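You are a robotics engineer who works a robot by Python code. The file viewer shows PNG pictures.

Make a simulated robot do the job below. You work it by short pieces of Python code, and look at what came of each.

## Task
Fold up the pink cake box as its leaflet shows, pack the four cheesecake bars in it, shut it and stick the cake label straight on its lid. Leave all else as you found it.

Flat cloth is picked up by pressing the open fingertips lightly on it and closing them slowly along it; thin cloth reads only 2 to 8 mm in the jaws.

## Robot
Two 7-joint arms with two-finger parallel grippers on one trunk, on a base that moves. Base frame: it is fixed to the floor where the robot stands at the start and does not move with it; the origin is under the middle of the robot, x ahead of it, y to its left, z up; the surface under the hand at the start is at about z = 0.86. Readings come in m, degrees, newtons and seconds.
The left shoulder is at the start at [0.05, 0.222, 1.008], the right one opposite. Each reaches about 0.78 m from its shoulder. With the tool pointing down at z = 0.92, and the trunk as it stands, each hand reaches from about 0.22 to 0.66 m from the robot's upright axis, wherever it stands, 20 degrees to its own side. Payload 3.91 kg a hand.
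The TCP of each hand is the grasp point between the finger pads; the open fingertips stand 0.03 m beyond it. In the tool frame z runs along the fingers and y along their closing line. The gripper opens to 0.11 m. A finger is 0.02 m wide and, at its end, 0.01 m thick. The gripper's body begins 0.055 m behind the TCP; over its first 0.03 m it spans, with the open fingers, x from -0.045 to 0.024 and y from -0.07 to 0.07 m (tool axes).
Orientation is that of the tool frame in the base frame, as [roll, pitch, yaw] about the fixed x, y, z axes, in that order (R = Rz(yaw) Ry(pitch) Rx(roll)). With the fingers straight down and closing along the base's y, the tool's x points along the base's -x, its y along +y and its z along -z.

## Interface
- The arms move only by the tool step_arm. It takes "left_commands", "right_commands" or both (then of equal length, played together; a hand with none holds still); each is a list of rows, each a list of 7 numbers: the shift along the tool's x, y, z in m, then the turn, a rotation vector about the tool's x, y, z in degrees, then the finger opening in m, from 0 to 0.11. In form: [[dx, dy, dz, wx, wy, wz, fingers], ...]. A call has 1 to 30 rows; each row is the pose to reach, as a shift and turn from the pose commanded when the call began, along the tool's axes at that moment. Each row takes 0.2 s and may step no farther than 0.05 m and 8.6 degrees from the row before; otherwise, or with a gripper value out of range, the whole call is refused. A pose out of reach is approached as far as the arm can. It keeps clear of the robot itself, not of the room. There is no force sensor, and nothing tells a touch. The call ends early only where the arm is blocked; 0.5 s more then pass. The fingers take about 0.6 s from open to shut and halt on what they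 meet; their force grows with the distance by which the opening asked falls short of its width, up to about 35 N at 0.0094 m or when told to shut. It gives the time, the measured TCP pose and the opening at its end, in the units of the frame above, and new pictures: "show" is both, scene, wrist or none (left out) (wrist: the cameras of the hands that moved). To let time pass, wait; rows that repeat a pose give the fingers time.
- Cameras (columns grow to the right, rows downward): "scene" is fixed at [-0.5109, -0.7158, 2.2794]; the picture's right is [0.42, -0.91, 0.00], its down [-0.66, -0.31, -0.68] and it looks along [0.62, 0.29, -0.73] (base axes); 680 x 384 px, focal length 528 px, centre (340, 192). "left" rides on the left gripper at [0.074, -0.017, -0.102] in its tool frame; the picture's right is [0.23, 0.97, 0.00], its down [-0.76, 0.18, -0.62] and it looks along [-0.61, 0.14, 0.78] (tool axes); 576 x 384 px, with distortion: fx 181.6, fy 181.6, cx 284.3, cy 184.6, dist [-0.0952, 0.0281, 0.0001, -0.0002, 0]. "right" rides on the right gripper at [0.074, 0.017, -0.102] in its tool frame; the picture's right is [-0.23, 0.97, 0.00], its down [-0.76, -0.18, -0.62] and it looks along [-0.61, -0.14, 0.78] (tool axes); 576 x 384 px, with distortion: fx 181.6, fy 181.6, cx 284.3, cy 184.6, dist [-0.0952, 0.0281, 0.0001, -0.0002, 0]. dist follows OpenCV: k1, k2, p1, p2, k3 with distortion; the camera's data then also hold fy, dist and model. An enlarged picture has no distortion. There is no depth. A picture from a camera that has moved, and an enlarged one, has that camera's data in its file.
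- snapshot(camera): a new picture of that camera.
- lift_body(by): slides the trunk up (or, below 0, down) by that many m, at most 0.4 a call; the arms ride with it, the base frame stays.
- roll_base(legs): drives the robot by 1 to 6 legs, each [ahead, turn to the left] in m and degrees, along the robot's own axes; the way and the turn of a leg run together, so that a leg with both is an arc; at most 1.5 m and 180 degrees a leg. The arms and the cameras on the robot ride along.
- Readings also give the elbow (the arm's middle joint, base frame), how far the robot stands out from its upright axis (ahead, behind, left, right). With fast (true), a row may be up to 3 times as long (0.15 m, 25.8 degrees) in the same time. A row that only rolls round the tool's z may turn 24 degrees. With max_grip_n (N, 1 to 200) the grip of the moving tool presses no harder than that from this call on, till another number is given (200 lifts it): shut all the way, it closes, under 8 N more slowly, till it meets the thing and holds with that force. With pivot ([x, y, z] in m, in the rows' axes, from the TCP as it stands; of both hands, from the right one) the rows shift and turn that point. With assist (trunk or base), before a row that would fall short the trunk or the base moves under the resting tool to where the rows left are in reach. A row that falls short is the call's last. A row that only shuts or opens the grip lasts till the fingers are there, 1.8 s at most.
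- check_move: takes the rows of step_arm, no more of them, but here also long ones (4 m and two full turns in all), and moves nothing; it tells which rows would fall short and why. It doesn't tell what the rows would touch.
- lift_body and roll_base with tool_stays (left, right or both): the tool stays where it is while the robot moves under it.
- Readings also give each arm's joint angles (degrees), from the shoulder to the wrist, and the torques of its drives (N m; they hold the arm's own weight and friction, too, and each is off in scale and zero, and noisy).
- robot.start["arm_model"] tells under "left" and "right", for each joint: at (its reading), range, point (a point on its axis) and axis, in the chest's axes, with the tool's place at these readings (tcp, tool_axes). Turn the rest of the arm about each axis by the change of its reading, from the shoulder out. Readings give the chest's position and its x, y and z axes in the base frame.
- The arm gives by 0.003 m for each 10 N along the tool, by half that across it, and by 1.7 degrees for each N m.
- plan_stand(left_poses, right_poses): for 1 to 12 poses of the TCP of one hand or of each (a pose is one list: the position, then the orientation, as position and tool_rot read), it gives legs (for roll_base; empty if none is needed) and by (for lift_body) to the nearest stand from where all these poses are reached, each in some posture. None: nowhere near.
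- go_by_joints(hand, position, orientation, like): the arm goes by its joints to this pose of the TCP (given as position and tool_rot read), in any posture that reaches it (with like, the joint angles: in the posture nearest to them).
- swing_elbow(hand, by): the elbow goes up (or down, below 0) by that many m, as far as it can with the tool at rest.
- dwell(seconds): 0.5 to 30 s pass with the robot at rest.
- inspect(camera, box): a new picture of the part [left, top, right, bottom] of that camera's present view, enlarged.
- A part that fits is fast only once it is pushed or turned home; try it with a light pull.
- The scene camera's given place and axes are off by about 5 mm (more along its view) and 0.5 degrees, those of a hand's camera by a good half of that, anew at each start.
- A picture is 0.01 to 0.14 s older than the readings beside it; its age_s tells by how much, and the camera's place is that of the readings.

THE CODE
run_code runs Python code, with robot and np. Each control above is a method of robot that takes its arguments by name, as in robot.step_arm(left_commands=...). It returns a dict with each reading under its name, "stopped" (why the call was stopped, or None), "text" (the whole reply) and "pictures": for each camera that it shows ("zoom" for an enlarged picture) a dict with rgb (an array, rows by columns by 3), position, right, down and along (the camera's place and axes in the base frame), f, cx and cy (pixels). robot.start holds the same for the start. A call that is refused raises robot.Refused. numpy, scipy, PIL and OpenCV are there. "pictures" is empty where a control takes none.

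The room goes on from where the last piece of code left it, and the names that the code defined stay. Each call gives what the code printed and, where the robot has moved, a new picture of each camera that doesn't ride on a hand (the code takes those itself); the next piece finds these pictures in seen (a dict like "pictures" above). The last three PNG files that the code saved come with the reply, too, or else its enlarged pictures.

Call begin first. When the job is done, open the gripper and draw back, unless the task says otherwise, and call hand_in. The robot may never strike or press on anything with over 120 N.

Request:
begin()

```text
The code runs in /workdir/runs/start0.
clock: 0.0
left_position: [0.4005, 0.0545, 1.0721]
left_tool_rot: [180.0, 0.1, -180.0]
left_finger_gap: 0.1098
left_joint angles: [114.6, 18.1, -73.5, 83.3, 112.7, -115.2, 73.8]
left_joint torques: [13.51, 1.26, 3.67, -2.1, 0.09, 0.07, -0.1]
left_elbow: [0.3089, 0.2961, 1.1286]
right_position: [0.3681, -0.2848, 1.1717]
right_tool_rot: [180.0, 0.0, 180.0]
right_finger_gap: 0.1098
right_joint angles: [-16.0, 142.2, 45.5, 78.1, -41.1, 112.3, -152.6]
right_joint torques: [7.31, 4.87, 3.05, -3.67, 0.02, -0.03, 0.03]
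right_elbow: [0.1296, -0.3936, 1.2376]
trunk travel left (down, up): [-0.25, 0.232]
robot x, y, heading: [0.0013, -0.0017, -0.1]
stands out: [0.445, 0.293, 0.364, 0.467]
chest position: [-0.0, 0.0004, 1.0087]
chest axes: [[1.0, 0.0, 0.0], [0.0, 1.0, 0.0], [0.0, 0.0, 1.0]]
at 0 s; pictures: scene
```

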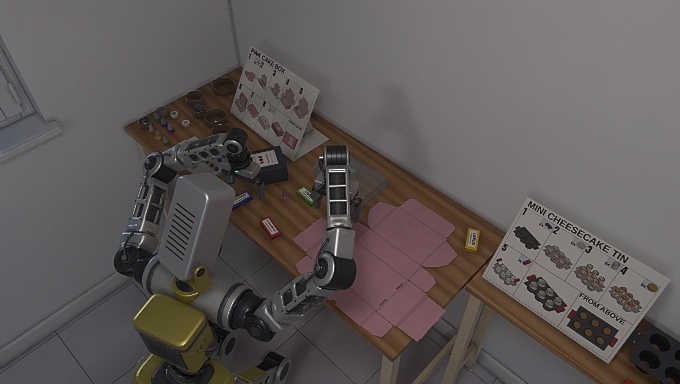

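```python
from PIL import Image
import json
print(robot.start.keys())
print(robot.start['arm_model'])
def save(p,name,scale=1):
    im=Image.fromarray(p['rgb'])
    if scale!=1: im=im.resize((int(im.width*scale),int(im.height*scale)),Image.LANCZOS)
    im.save(name)
r=robot.inspect(camera='scene',box=[220,35,340,165]); save(r['pictures']['zoom'],'a.png')
print({k:v for k,v in r['pictures']['zoom'].items() if k!='rgb'}, r['pictures']['zoom']['rgb'].shape)
r=robot.snapshot(camera='left'); save(r['pictures']['left'],'l.png',2)
print({k:v for k,v in r['pictures']['left'].items() if k!='rgb'})
r=robot.snapshot(camera='right'); save(r['pictures']['right'],'r.png',2)
```

```text
dict_keys(['stopped', 'text', 'clock', 'left_position', 'left_tool_rot', 'left_finger_gap', 'left_joint angles', 'left_joint torques', 'left_elbow', 'right_position', 'right_tool_rot', 'right_finger_gap', 'right_joint angles', 'right_joint torques', 'right_elbow', 'trunk travel left (down, up)', 'robot x, y, heading', 'stands out', 'chest position', 'chest axes', 'pictures', 'arm_model'])
{'left': {'at': [114.59, 18.12, -73.53, 83.3, 112.65, -115.17, 73.82], 'range': [[-66.0, 170.0], [-23.0, 147.0], [-147.0, 147.0], [2.0, 144.0], [-164.0, 164.0], [-115.0, 115.0], [-172.0, 172.0]], 'point': [[0.05, 0.1578, 0.0], [0.05, 0.2222, 0.0], [0.1272, 0.25, 0.0353], [0.3103, 0.2966, 0.1253], [0.3504, 0.2248, 0.1715], [0.4, 0.0546, 0.2548], [0.3999, 0.0546, 0.1998]], 'axis': [[0.0, -1.0, 0.0], [-0.4161, 0.0, 0.9093], [-0.8642, -0.311, -0.3954], [0.4792, -0.2694, -0.8354], [-0.2531, 0.8689, -0.4254], [-0.9602, -0.2794, 0.0004], [0.0004, 0.0002, 1.0]], 'slides': [False, False, False, False, False, False, False], 'tcp': [0.3999, 0.0546, 0.0648], 'tool_axes': [[-1.0, -0.0008, 0.0004], [-0.0008, 1.0, -0.0002], [-0.0004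, -0.0002, -1.0]]}, 'right': {'at': [-15.98, 142.19, 45.55, 78.12, -41.08, 112.27, -152.6], 'range': [[-66.0, 170.0], [-23.0, 147.0], [-147.0, 147.0], [2.0, 144.0], [-164.0, 164.0], [-115.0, 115.0], [-172.0, 172.0]], 'point': [[0.05, -0.1578, 0.0], [0.05, -0.2222, 0.0], [0.0694, -0.277, 0.0678], [0.1306, -0.3934, 0.2306], [0.2073, -0.3685, 0.2795], [0.3682, -0.2851, 0.3538], [0.3682, -0.285, 0.2988]], 'axis': [[0.0, -1.0, 0.0], [-0.9614, 0.0, 0.2753], [0.2175, -0.613, 0.7595], [-0.5681, 0.5533, 0.6092], [0.8215, 0.4257, 0.3794], [-0.4607, 0.8875, 0.0017], [-0.0004, 0.0016, -1.0]], 'slides': [False, False, False, False, False, False, False], 'tcp': [0.3681, -0.2848, 0.1638], 'tool_axes': [[-1.0, -0.0006, 0.0004], [-0.0006, 1.0, 0.0016], [-0.0004, 0.0016, -1.0]]}}
{'position': array([-0.5109, -0.7158,  2.2794]), 'right': array([ 0.4231, -0.9061,  0.    ]), 'down': array([-0.6627, -0.3094, -0.682 ]), 'along': array([ 0.618 ,  0.2886, -0.7313]), 'f': 1558.2, 'cx': 517.2, 'cy': 463.8, 'age_s': 0.031} (384, 680, 3)
{'position': array([0.3266, 0.0391, 1.1752]), 'right': array([-2.279e-01,  9.737e-01, -2.000e-04]), 'down': array([0.7608, 0.1782, 0.6241]), 'along': array([ 0.6076,  0.1421, -0.7814]), 'f': 181.6, 'cx': 284.3, 'cy': 184.6, 'fy': 181.6, 'dist': array([-0.0952,  0.0281,  0.0001, -0.0002,  0.    ]), 'model': 'radial', 'age_s': 0.036}
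at 0 s; pictures: a.png, l.png, r.png
```

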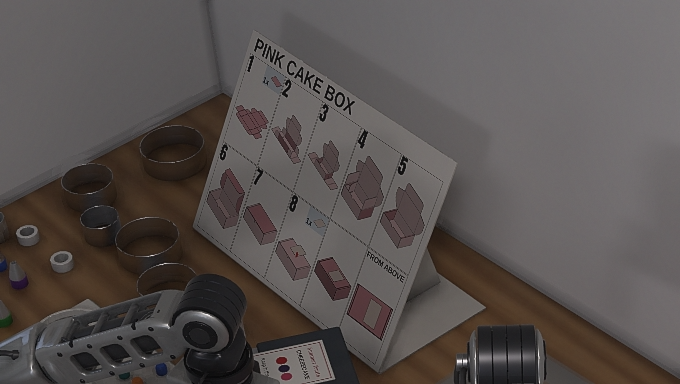

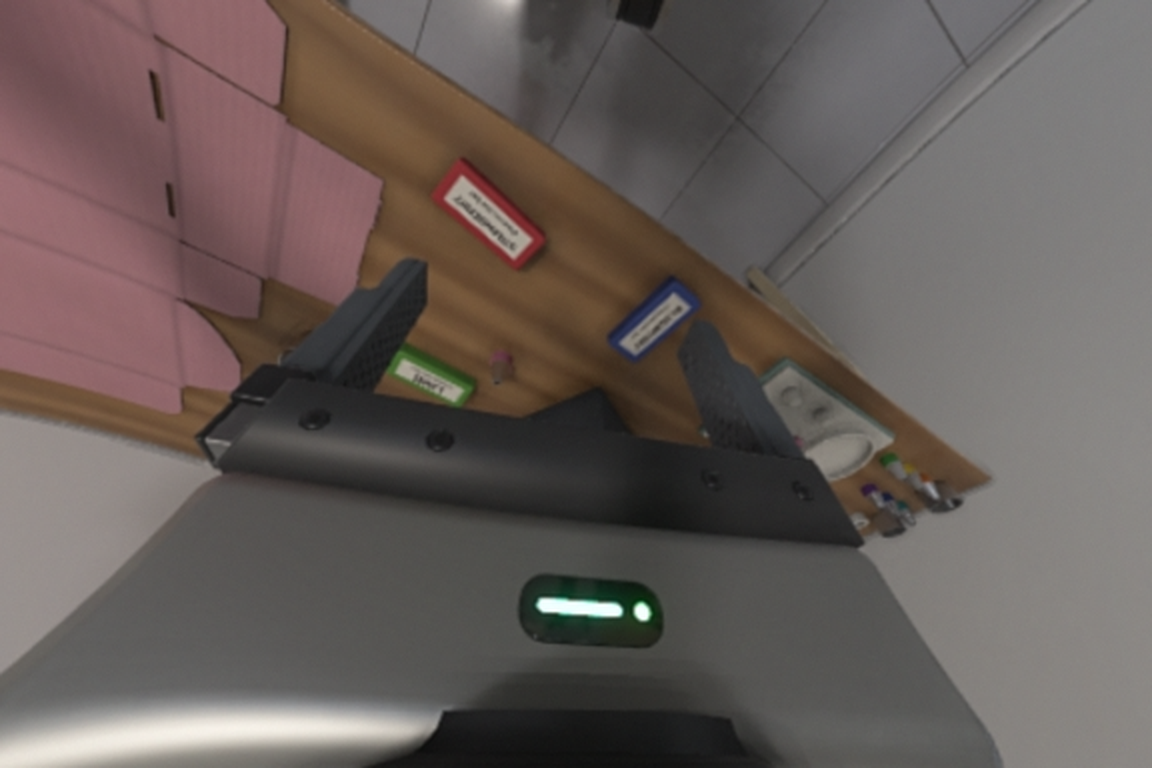

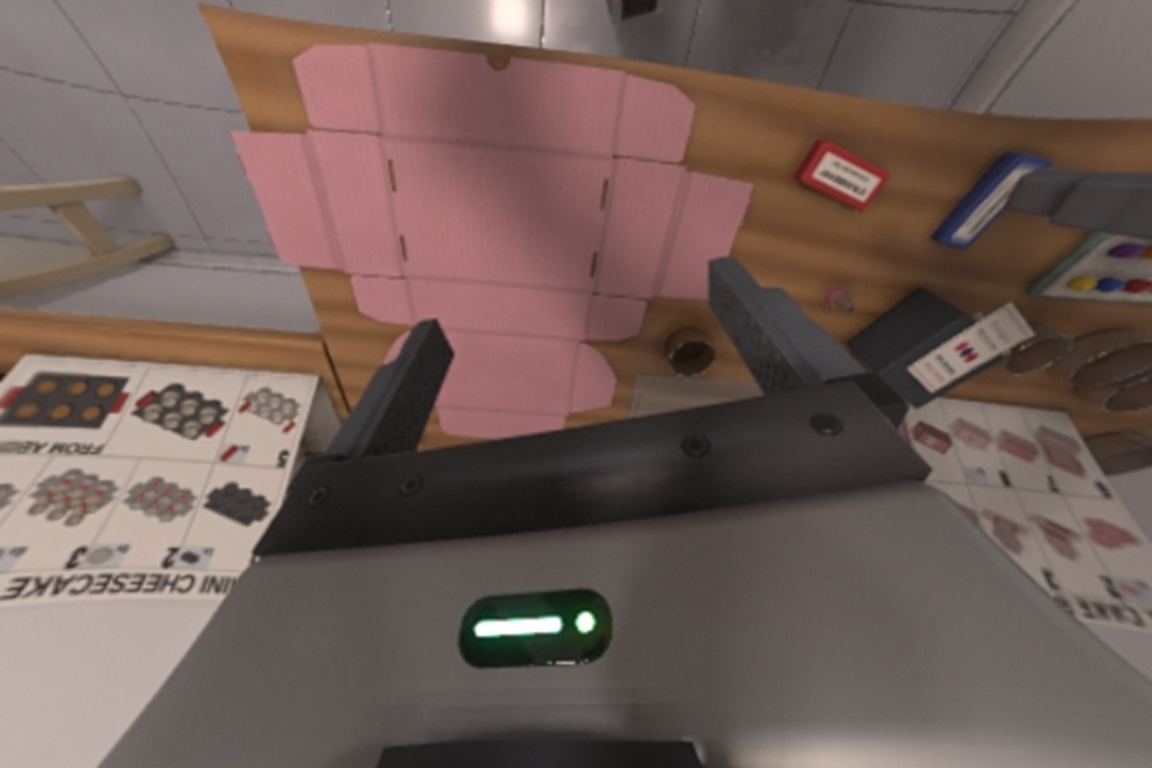

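```python
r=robot.inspect(camera='scene',box=[225,45,325,105]); save(r['pictures']['zoom'],'a.png',2)
r=robot.inspect(camera='scene',box=[225,92,325,152]); save(r['pictures']['zoom'],'b.png',2)
r=robot.inspect(camera='scene',box=[200,130,500,350]); save(r['pictures']['zoom'],'c.png',2)
```

```text
at 0 s; pictures: a.png, b.png, c.png
```

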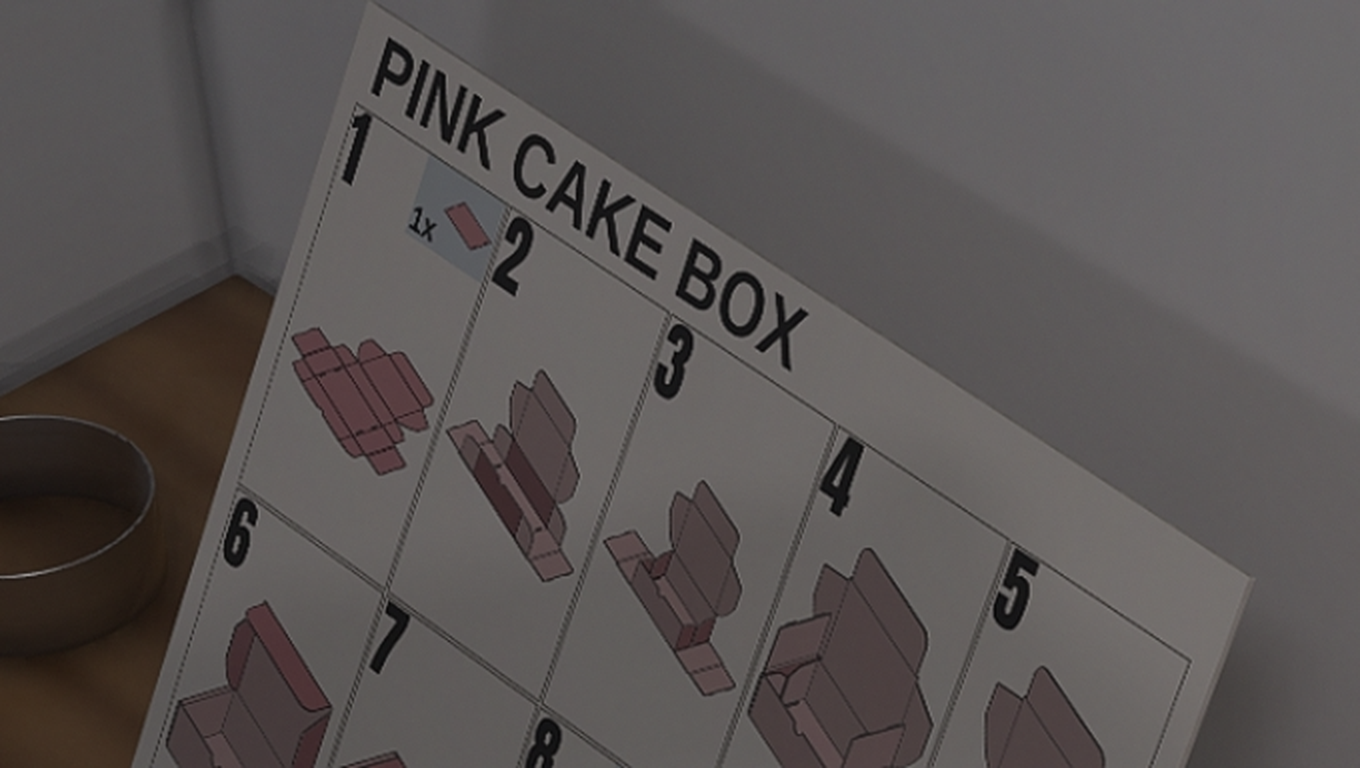

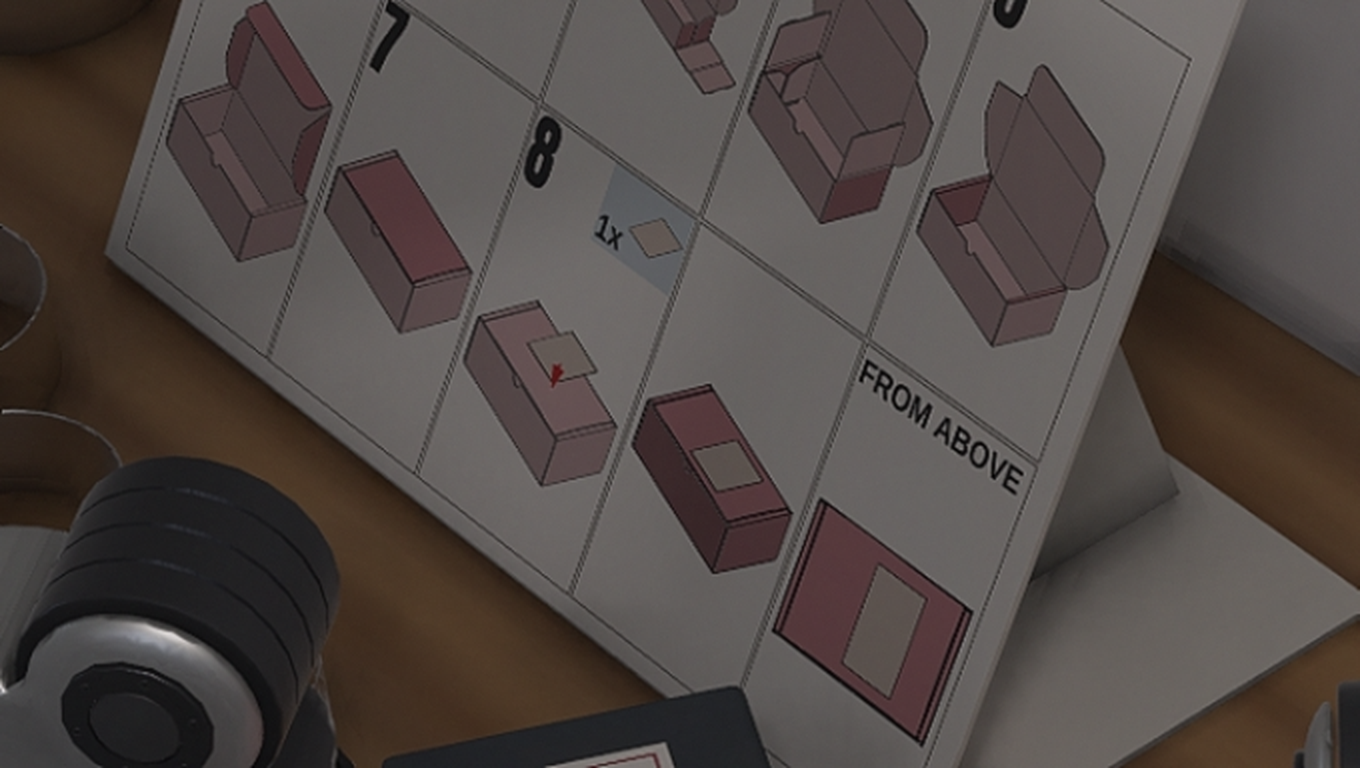

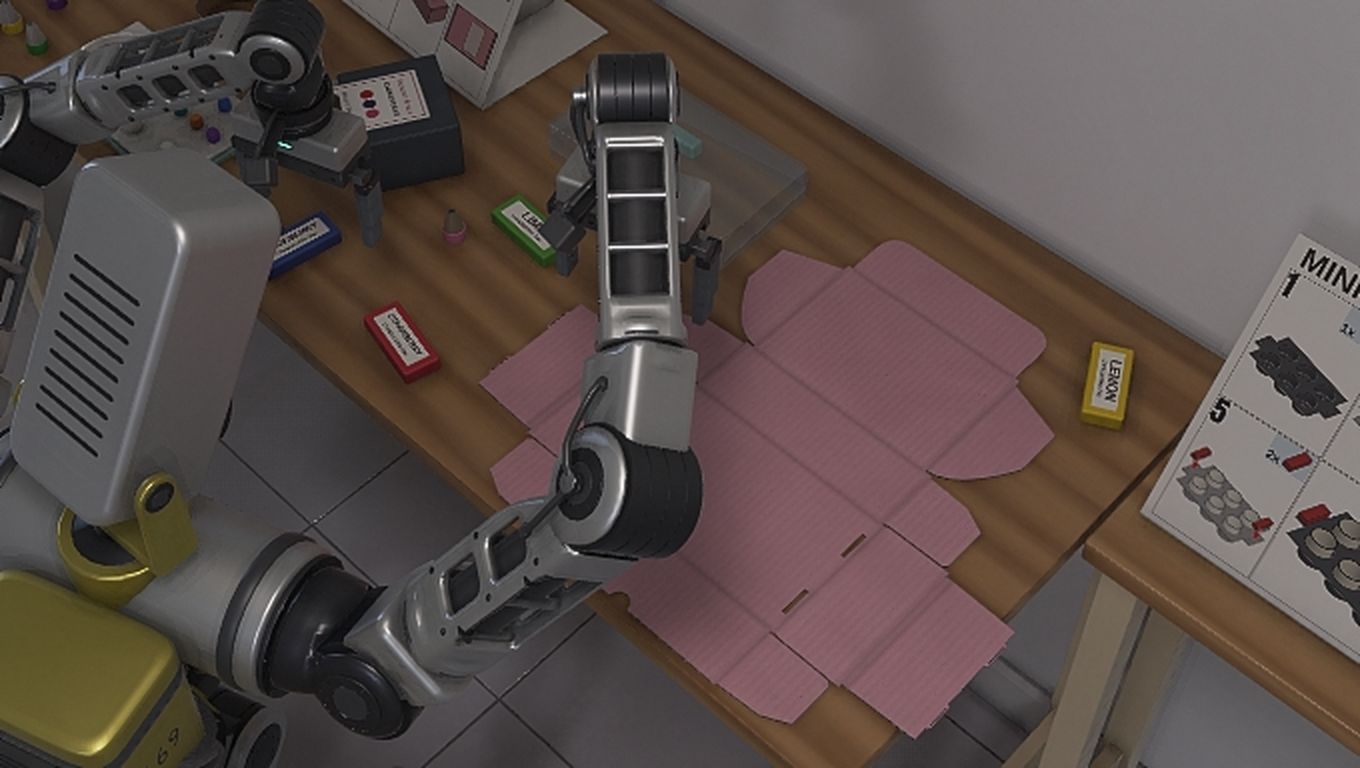

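```python
import cv2
from scipy.spatial.transform import Rotation as Rot, Slerp
np.set_printoptions(precision=4,suppress=True,linewidth=160)
def proj(p,P):
    P=np.asarray(P,float); d=P-np.asarray(p['position'])
    z=d@np.asarray(p['along']); x=d@np.asarray(p['right'])/z; y=d@np.asarray(p['down'])/z
    if p.get('dist') is not None:
        k1,k2,p1,p2,k3=p['dist']; r2=x*x+y*y; s=1+k1*r2+k2*r2**2+k3*r2**3
        x,y=x*s+2*p1*x*y+p2*(r2+2*x*x), y*s+p1*(r2+2*y*y)+2*p2*x*y
    u=p['f']*x+p['cx']; v=p.get('fy',p['f'])*y+p['cy']
    u=np.where(z>0,u,-1e4)
    return np.stack([u,v],-1)
def ray(p,uv):
    x=(uv[0]-p['cx'])/p['f']; y=(uv[1]-p['cy'])/p.get('fy',p['f'])
    if p.get('dist') is not None:
        k1,k2,p1,p2,k3=p['dist']; xd,yd=x,y
        for i in range(50):
            r2=x*x+y*y; s=1+k1*r2+k2*r2**2+k3*r2**3
            x=(xd-2*p1*x*y-p2*(r2+2*x*x))/s; y=(yd-p1*(r2+2*y*y)-2*p2*x*y)/s
    d=np.asarray(p['along'])+x*np.asarray(p['right'])+y*np.asarray(p['down'])
    return np.asarray(p['position'],float),d/np.linalg.norm(d)
def onz(p,uv,z):
    o,d=ray(p,uv); return o+d*(z-o[2])/d[2]
def tri(*obs):
    A=np.zeros((3,3));b=np.zeros(3);R=[]
    for p,uv in obs:
        o,d=ray(p,uv);M=np.eye(3)-np.outer(d,d);A+=M;b+=M@o;R.append((o,M))
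    X=np.linalg.solve(A,b); return X,[round(float(np.linalg.norm(M@(X-o))),4) for o,M in R]
def ortho(p,x0,x1,y0,y1,z,res=0.0006,grid=0.05,name=None,gain=1.0):
    # top view: up = +x, left = +y
    H=int((x1-x0)/res);W=int((y1-y0)/res)
    X=x1-np.arange(H)*res;Y=y1-np.arange(W)*res
    P=np.stack([np.repeat(X[:,None],W,1),np.repeat(Y[None],H,0),np.full((H,W),z)],-1)
    uv=proj(p,P).astype(np.float32)
    im=cv2.remap(p['rgb'],uv[...,0],uv[...,1],cv2.INTER_CUBIC)
    im=np.clip(im*gain,0,255).astype(np.uint8).copy()
    if grid:
        for x in np.arange(np.ceil(x0/grid)*grid,x1,grid):
            v=int(round((x1-x)/res)); cv2.putText(im,'%.2f'%x,(2,v-2),0,0.4,(255,255,0),1)
            for y in np.arange(np.ceil(y0/grid)*grid,y1,grid):
                u=int(round((y1-y)/res)); cv2.drawMarker(im,(u,v),(0,255,255),cv2.MARKER_CROSS,7,1)
        for y in np.arange(np.ceil(y0/grid)*grid,y1,grid):
            u=int(round((y1-y)/res)); cv2.putText(im,'%.2f'%y,(u-15,12),0,0.4,(255,255,0),1)
    if name: Image.fromarray(im).save(name)
    return im
z1=robot.inspect(camera='scene',box=[280,180,480,350])['pictures']['zoom']
ortho(z1,0.15,0.9,-0.7,0.0,0.86,res=0.0007,name='a.png',gain=1.5)
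pr=robot.snapshot(camera='right')['pictures']['right']
ortho(pr,0.15,0.9,-0.7,0.0,0.86,res=0.0007,name='b.png')
zl=robot.inspect(camera='scene',box=[225,42,325,155])['pictures']['zoom']
print(zl['f'],zl['cx'],zl['cy'])
```

```text
1792.6 560.9 509.7
at 0 s; pictures: a.png, b.png
```

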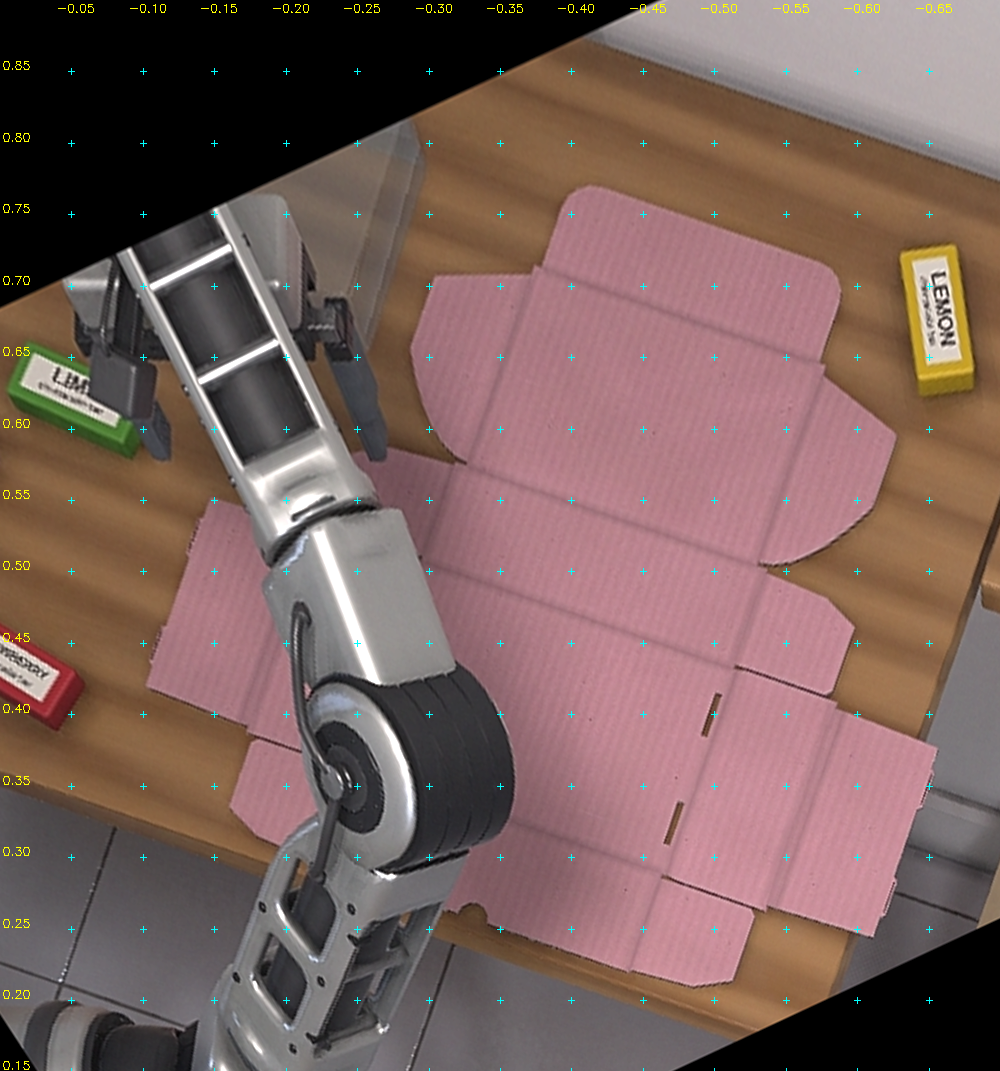

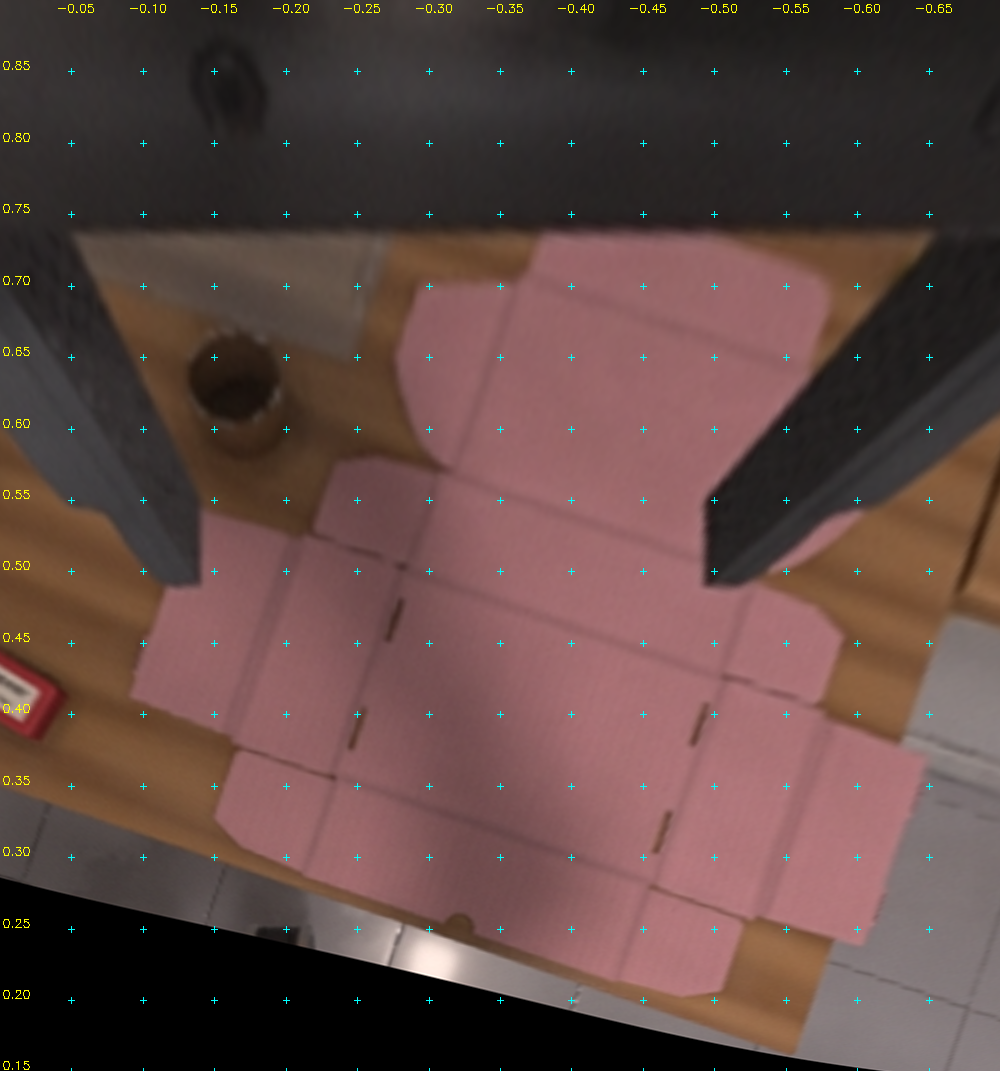

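```python
import time, pickle
S0={}
for i,b in enumerate([[110,60,260,170],[220,120,400,250],[380,170,560,330],[480,190,680,384]]):
    S0[i]=robot.inspect(camera='scene',box=b)['pictures']['zoom']
save(S0[0],'a.png',2);save(S0[1],'b.png',2)
pickle.dump(S0,open('S0.pkl','wb'))
print(robot.start['text'])
r=robot.check_move(right_commands=[[0,0,-0.05,0,0,0,0.11]]);print(r)
```

```text
clock: 0.0
left_position: [0.4005, 0.0545, 1.0721]
left_tool_rot: [180.0, 0.1, -180.0]
left_finger_gap: 0.1098
left_joint angles: [114.6, 18.1, -73.5, 83.3, 112.7, -115.2, 73.8]
left_joint torques: [13.51, 1.26, 3.67, -2.1, 0.09, 0.07, -0.1]
left_elbow: [0.3089, 0.2961, 1.1286]
right_position: [0.3681, -0.2848, 1.1717]
right_tool_rot: [180.0, 0.0, 180.0]
right_finger_gap: 0.1098
right_joint angles: [-16.0, 142.2, 45.5, 78.1, -41.1, 112.3, -152.6]
right_joint torques: [7.31, 4.87, 3.05, -3.67, 0.02, -0.03, 0.03]
right_elbow: [0.1296, -0.3936, 1.2376]
trunk travel left (down, up): [-0.25, 0.232]
robot x, y, heading: [0.0013, -0.0017, -0.1]
stands out: [0.445, 0.293, 0.364, 0.467]
chest position: [-0.0, 0.0004, 1.0087]
chest axes: [[1.0, 0.0, 0.0], [0.0, 1.0, 0.0], [0.0, 0.0, 1.0]]
{'stopped': None, 'text': 'right hand would fall short: row 1 (row 1: joint 2, 6 at its end (1 is at the shoulder); short by 0.022 m and 0.0 degrees; another posture of the arm reaches the last pose; with assist the robot looks for a place from which the rows are in reach)', 'right hand would fall short': 'row 1 (row 1: joint 2, 6 at its end (1 is at the shoulder); short by 0.022 m and 0.0 degrees; another posture of the arm reaches the last pose; with assist the robot looks for a place from which the rows are in reach)', 'pictures': {}}
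at 0 s; pictures: scene, a.png, b.png
```

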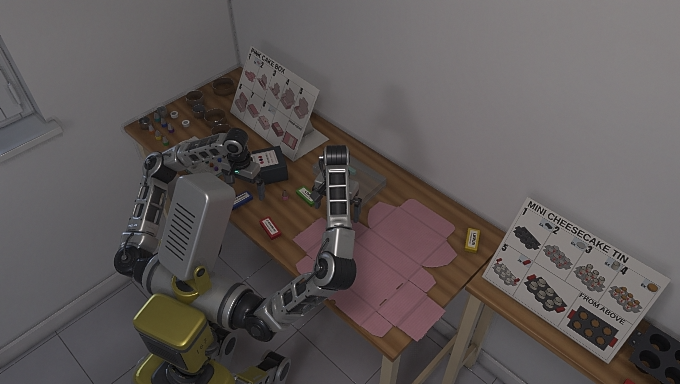

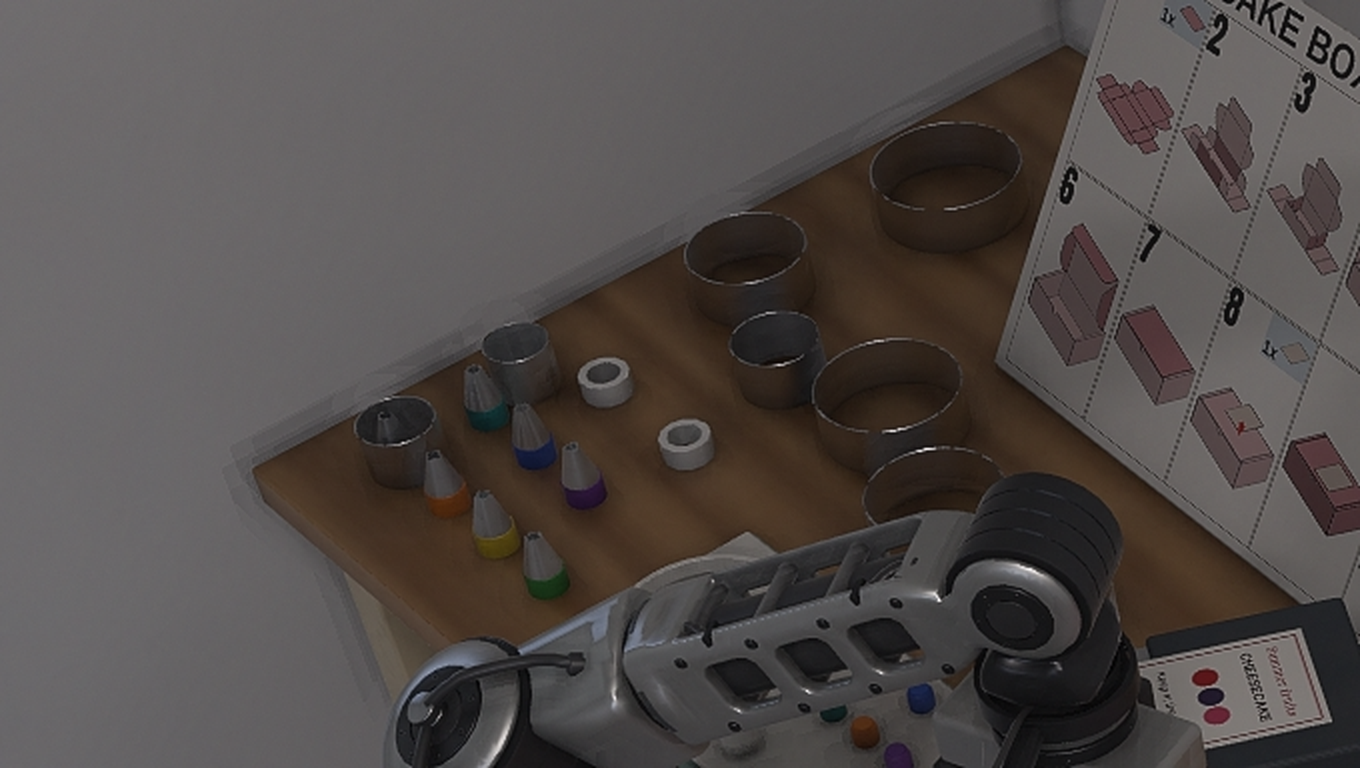

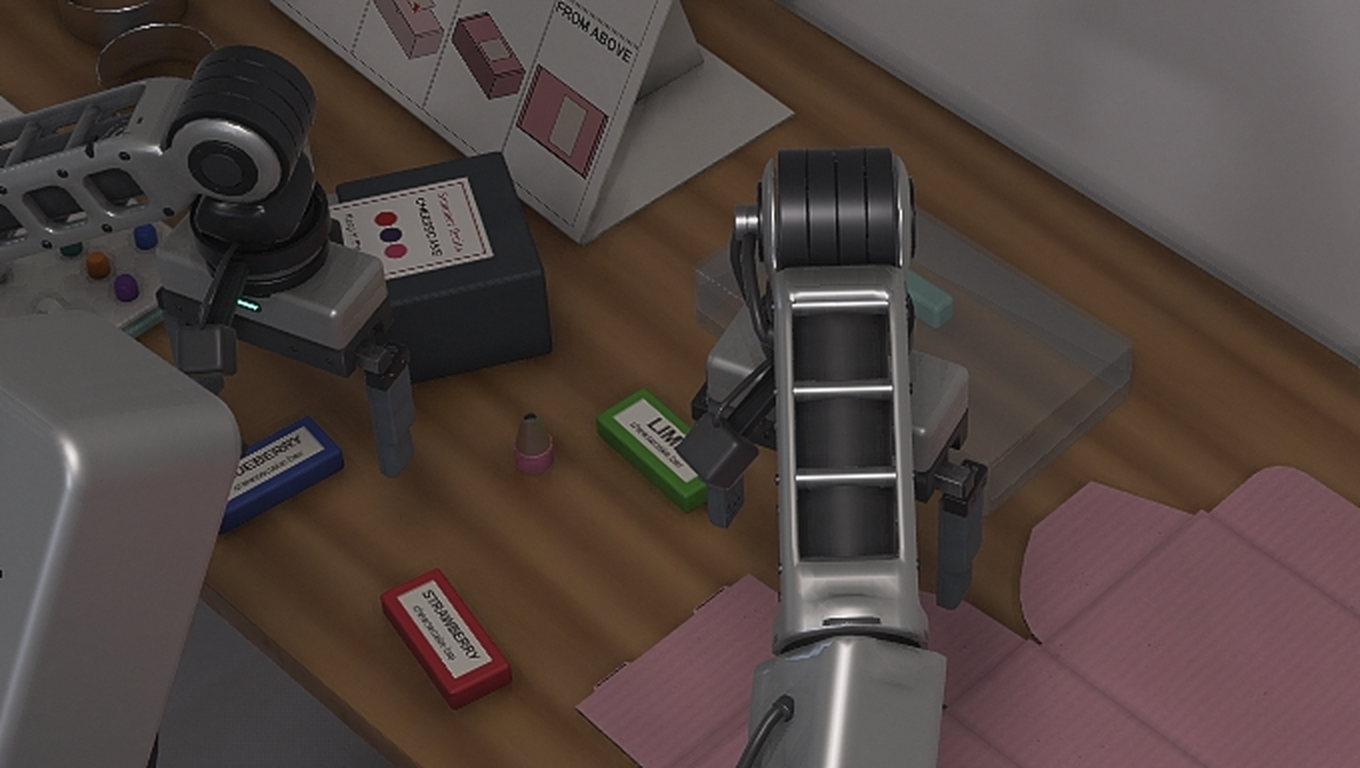

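```python
AM=robot.start['arm_model']
def Rrpy(r): return Rot.from_euler('xyz',r,degrees=True).as_matrix()
def rpy(R): return Rot.from_matrix(R).as_euler('xyz',degrees=True)
def rv(v): return Rot.from_rotvec(np.radians(v)).as_matrix()
def Rx(a): return rv([a,0,0])
def Ry(a): return rv([0,a,0])
def Rz(a): return rv([0,0,a])
def fk(h,q,full=False):
    m=AM[h];R=np.eye(3);t=np.zeros(3);pts=[];ax=[]
    for i in range(7):
        a=np.array(m['axis'][i]);a=a/np.linalg.norm(a);p=np.array(m['point'][i])
        pts.append(R@p+t);ax.append(R@a)
        th=np.radians(q[i]-m['at'][i]);K=np.array([[0,-a[2],a[1]],[a[2],0,-a[0]],[-a[1],a[0],0]])
        Ri=np.eye(3)+np.sin(th)*K+(1-np.cos(th))*K@K
        t=t+R@(p-Ri@p);R=R@Ri
    P=R@np.array(m['tcp'])+t;O=R@np.array(m['tool_axes']).T
    return (P,O,np.array(pts),np.array(ax)) if full else (P,O)
ST=dict(robot.start)
def upd(r):
    for k,v in r.items():
        if k not in('pictures',): ST[k]=v
    return r
def show():
    for h in('left','right'): print(h,ST[h+'_position'],ST[h+'_tool_rot'],ST[h+'_finger_gap'],ST[h+'_joint angles'])
    print('base',ST['robot x, y, heading'],'chest',ST['chest position'],'out',ST['stands out'],'stopped',ST['stopped'],'t',ST['clock'])
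r=upd(robot.lift_body(by=0.2));show();print(r['text'])
z=robot.inspect(camera='scene',box=[100,220,440,384])['pictures']['zoom'];save(z,'a.png',2)
save(robot.snapshot(camera='right')['pictures']['right'],'b.png',2)
```

```text
left [0.3995, 0.0542, 1.2718] [180.0, 0.1, -179.9] 0.1098 [114.5, 18.0, -73.3, 83.2, 112.6, -115.3, 73.9]
right [0.3686, -0.284, 1.3713] [180.0, 0.0, 180.0] 0.1098 [-16.1, 142.2, 45.7, 77.9, -41.1, 112.5, -152.6]
base [0.0013, -0.0017, -0.1] chest [-0.0004, 0.001, 1.2069] out [0.445, 0.293, 0.364, 0.467] stopped None t 3.0
clock: 3.0
left_position: [0.3995, 0.0542, 1.2718]
left_tool_rot: [180.0, 0.1, -179.9]
left_finger_gap: 0.1098
left_joint angles: [114.5, 18.0, -73.3, 83.2, 112.6, -115.3, 73.9]
left_joint torques: [13.59, 0.67, 3.73, -2.68, 0.12, -0.07, -0.18]
left_elbow: [0.3088, 0.2963, 1.3308]
right_position: [0.3686, -0.284, 1.3713]
right_tool_rot: [180.0, 0.0, 180.0]
right_finger_gap: 0.1098
right_joint angles: [-16.1, 142.2, 45.7, 77.9, -41.1, 112.5, -152.6]
right_joint torques: [7.64, 5.17, 3.49, -4.08, 0.07, 0.1, -0.03]
right_elbow: [0.13, -0.3945, 1.4354]
trunk travel left (down, up): [-0.45, 0.032]
robot x, y, heading: [0.0013, -0.0017, -0.1]
stands out: [0.445, 0.293, 0.364, 0.467]
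chest position: [-0.0004, 0.001, 1.2069]
chest axes: [[1.0, 0.0, 0.0], [0.0, 1.0, 0.0], [0.0, 0.0, 1.0]]
at 3 s; pictures: scene, a.png, b.png
```

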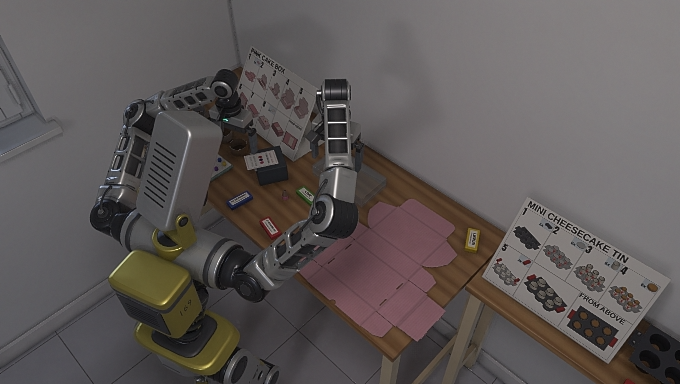

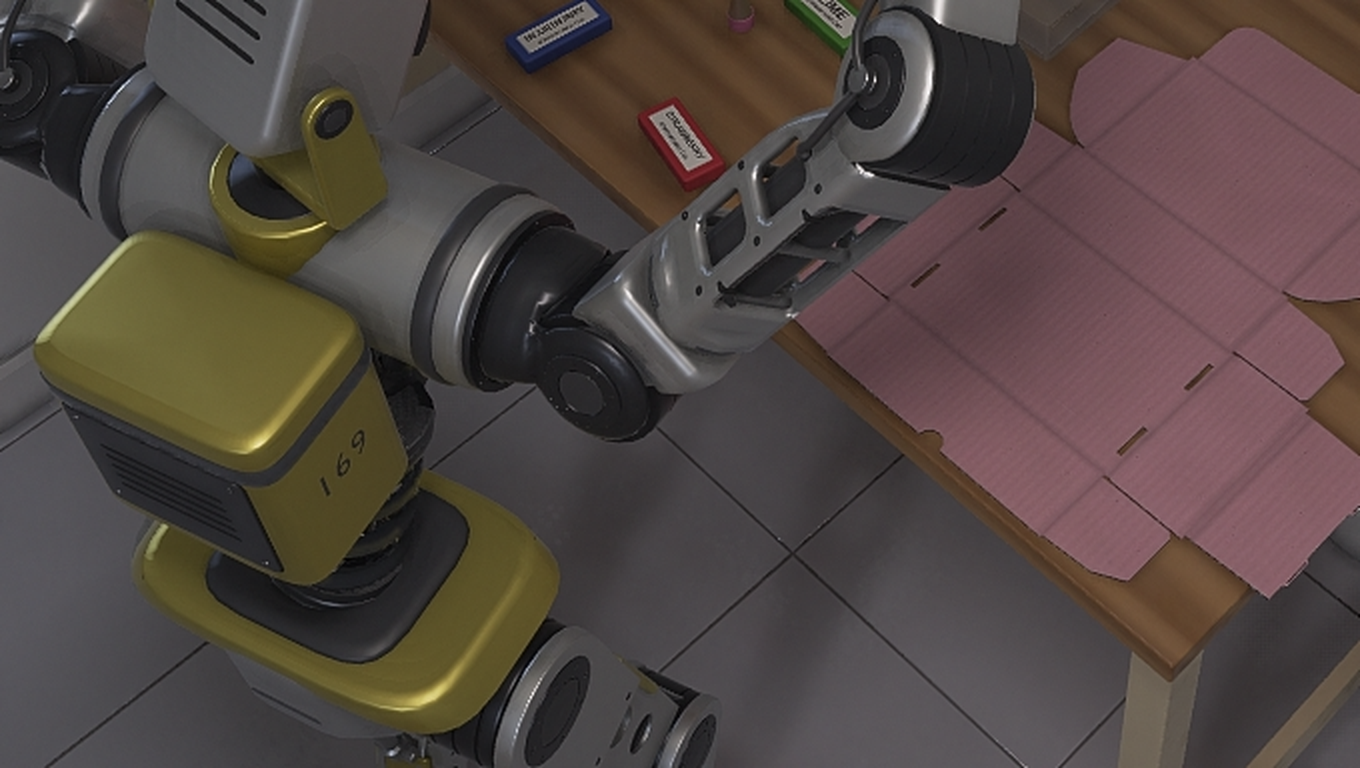

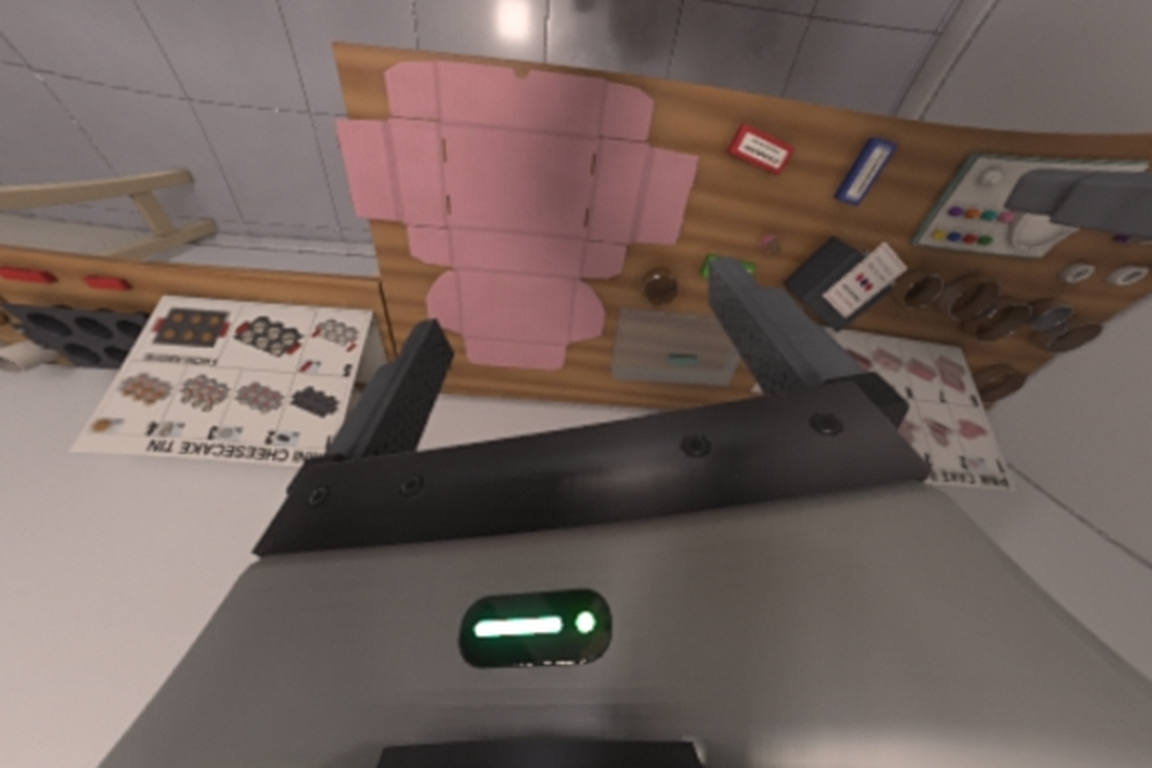

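```python
TH=-18.0
def T2B(p): return np.asarray(p,float)@Rz(TH).T
def B2T(p): return np.asarray(p,float)@Rz(TH)
def camT(p):
    q=dict(p)
    for k in('position','right','down','along'): q[k]=B2T(p[k])
    return q
def snap(c): return camT(robot.snapshot(camera=c)['pictures'][c])
def insp(c,box): return camT(robot.inspect(camera=c,box=[int(round(b)) for b in box])['pictures']['zoom'])
def look(c,P,w,full=None):
    # enlarged picture round T-frame point P, w pixels wide
    p=full or snap(c); u,v=proj(p,P); H,W=p['rgb'].shape[:2]; h=w*H/W
    u=np.clip(u,w/2,W-w/2);v=np.clip(v,h/2,H-h/2)
    return insp(c,[u-w/2,v-h/2,u+w/2,v+h/2])
def mosaic(ps,x0,x1,y0,y1,z,res,name,grid=0.05,gain=1.0):
    H=int((x1-x0)/res);W=int((y1-y0)/res)
    X=x1-np.arange(H)*res;Y=y1-np.arange(W)*res
    P=np.stack([np.repeat(X[:,None],W,1),np.repeat(Y[None],H,0),np.full((H,W),z)],-1)
    out=np.zeros((H,W,3),np.uint8);best=np.full((H,W),0.0)
    for p in ps:
        uv=proj(p,P).astype(np.float32);h,w=p['rgb'].shape[:2]
        m=np.minimum(np.minimum(uv[...,0],w-1-uv[...,0]),np.minimum(uv[...,1],h-1-uv[...,1]))
        im=cv2.remap(p['rgb'],uv[...,0],uv[...,1],cv2.INTER_CUBIC);s=m>best;out[s]=im[s];best[s]=m[s]
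    im=np.clip(out*gain,0,255).astype(np.uint8).copy()
    if grid:
        for x in np.arange(np.ceil(x0/grid)*grid,x1,grid):
            v=int(round((x1-x)/res)); cv2.putText(im,'%.2f'%x,(2,v-2),0,0.4,(255,255,0),1)
            for y in np.arange(np.ceil(y0/grid)*grid,y1,grid):
                u=int(round((y1-y)/res)); cv2.drawMarker(im,(u,v),(0,255,255),cv2.MARKER_CROSS,7,1)
        for y in np.arange(np.ceil(y0/grid)*grid,y1,grid):
            u=int(round((y1-y)/res)); cv2.putText(im,'%.2f'%y,(u-15,12),0,0.4,(255,255,0),1)
    Image.fromarray(im).save(name);return im
f=snap('right')
M0=[insp('right',[u,v,u+150,v+100]) for u in (130,240,350) for v in (10,70,130)]
mosaic(M0,0.28,0.98,-0.6,0.45,0.86,0.0007,'a.png')
fs=snap('scene')
S1=[insp('scene',[u,v,u+170,v+96]) for u in (190,340) for v in (110,180,260)]
mosaic(S1,0.28,0.98,-0.6,0.45,0.86,0.0007,'b.png',gain=1.5)
pickle.dump((M0,S1),open('M0.pkl','wb'))
```

```text
at 3 s; pictures: a.png, b.png
```

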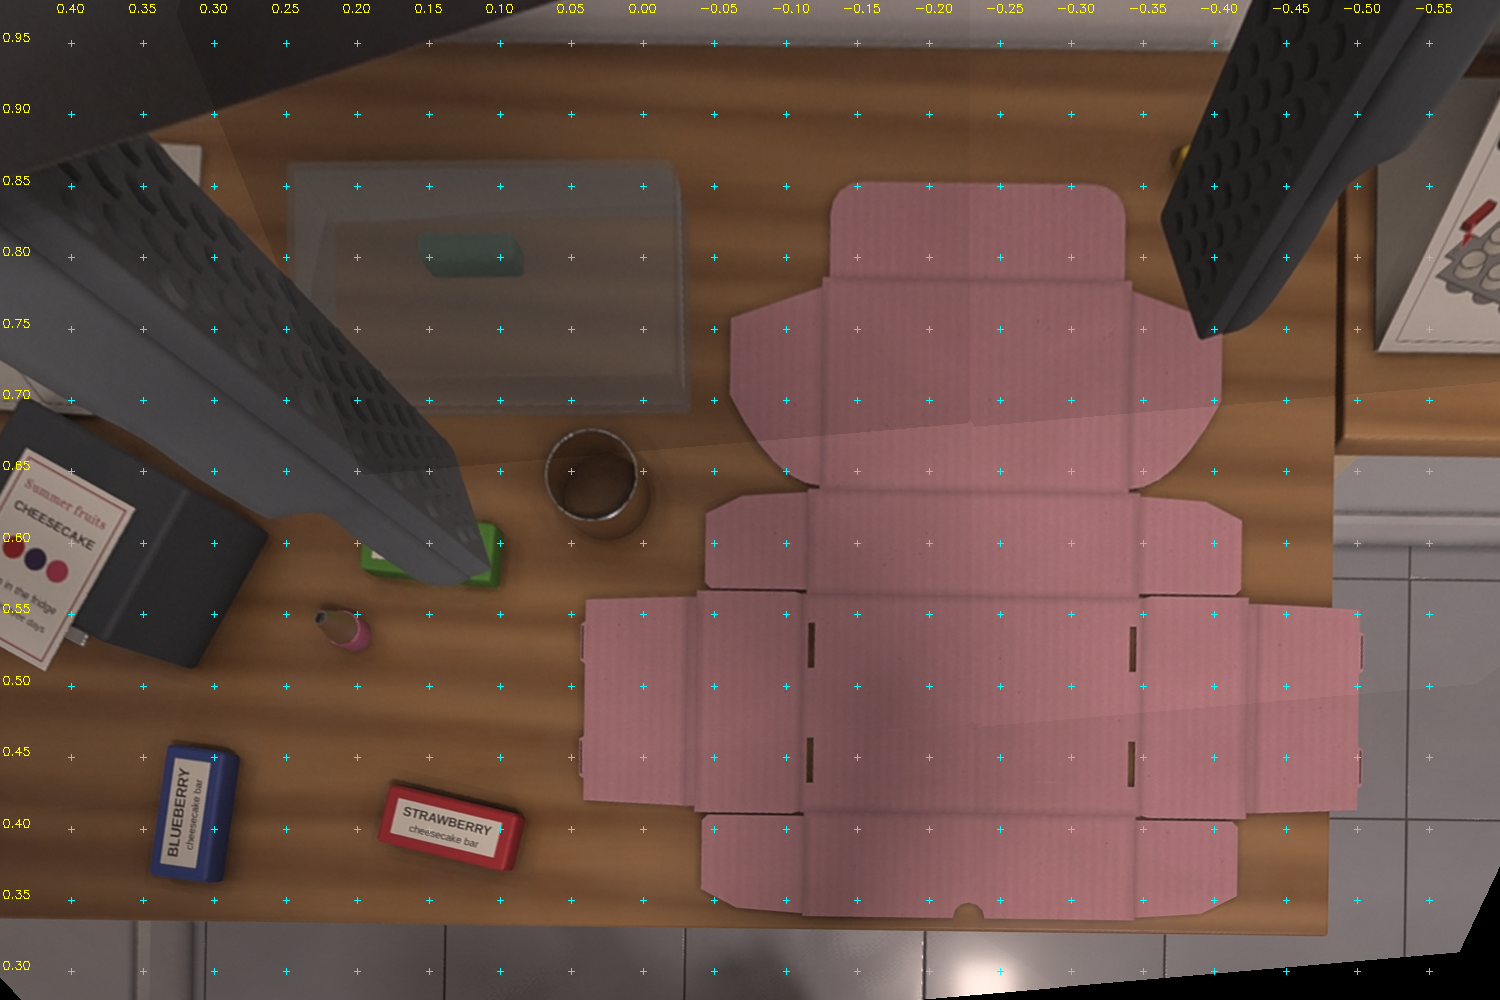

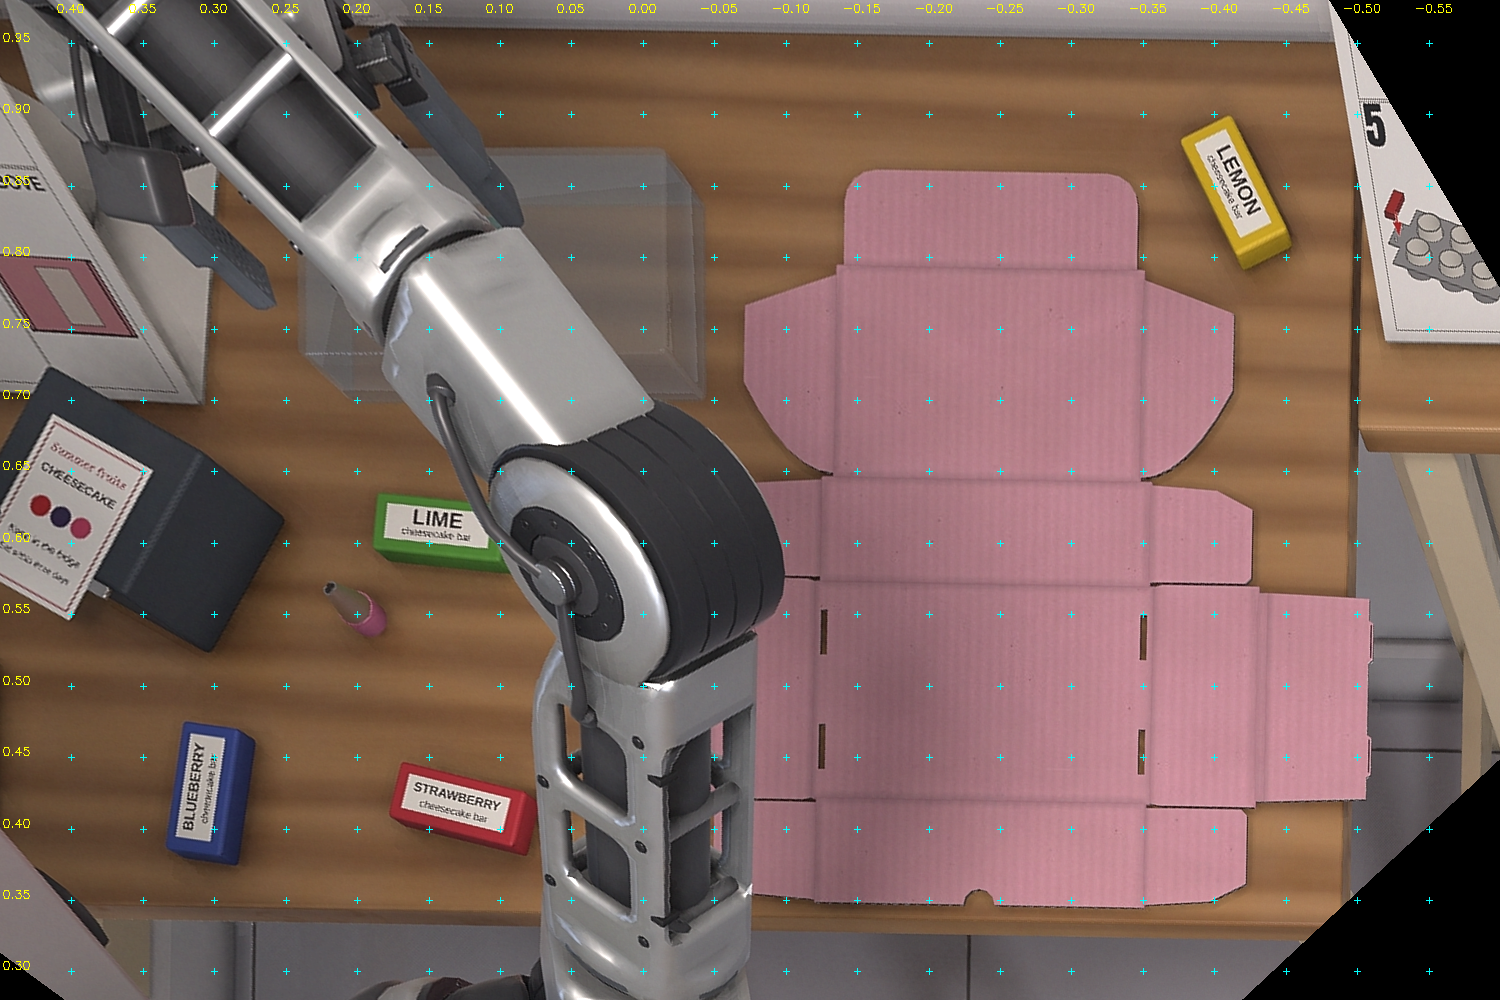

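```python
z=look('right',[0.49,-0.43,0.86],80);save(z,'a.png',2)
z=look('scene',[0.49,-0.45,0.86],70);save(z,'b.png',2)
# leaflet rectified
parts=[insp('scene',[u,v,u+96,v+54]) for u in (228,) for v in (42,75,105)]
src=np.array([[252,46],[320,90],[294,160],[231,112]],float)
W,H=1600,1100
Hm=cv2.getPerspectiveTransform(np.float32([[0,0],[W,0],[W,H],[0,H]]),np.float32(src))
g=np.stack(np.meshgrid(np.arange(W),np.arange(H)),-1).astype(np.float32)
uv=cv2.perspectiveTransform(g.reshape(-1,1,2),Hm).reshape(H,W,2)
out=np.zeros((H,W,3),np.uint8)
for p in parts:
    u=(uv[...,0]-fs['cx'])/fs['f']*p['f']+p['cx'];v=(uv[...,1]-fs['cy'])/fs['f']*p['f']+p['cy']
    m=(u>1)&(u<678)&(v>1)&(v<382)
    im=cv2.remap(p['rgb'],u.astype(np.float32),v.astype(np.float32),cv2.INTER_CUBIC);out[m]=im[m]
Image.fromarray(np.clip(out*2.0,0,255).astype(np.uint8)).save('c.png')
```

```text
at 3 s; pictures: a.png, b.png, c.png
```

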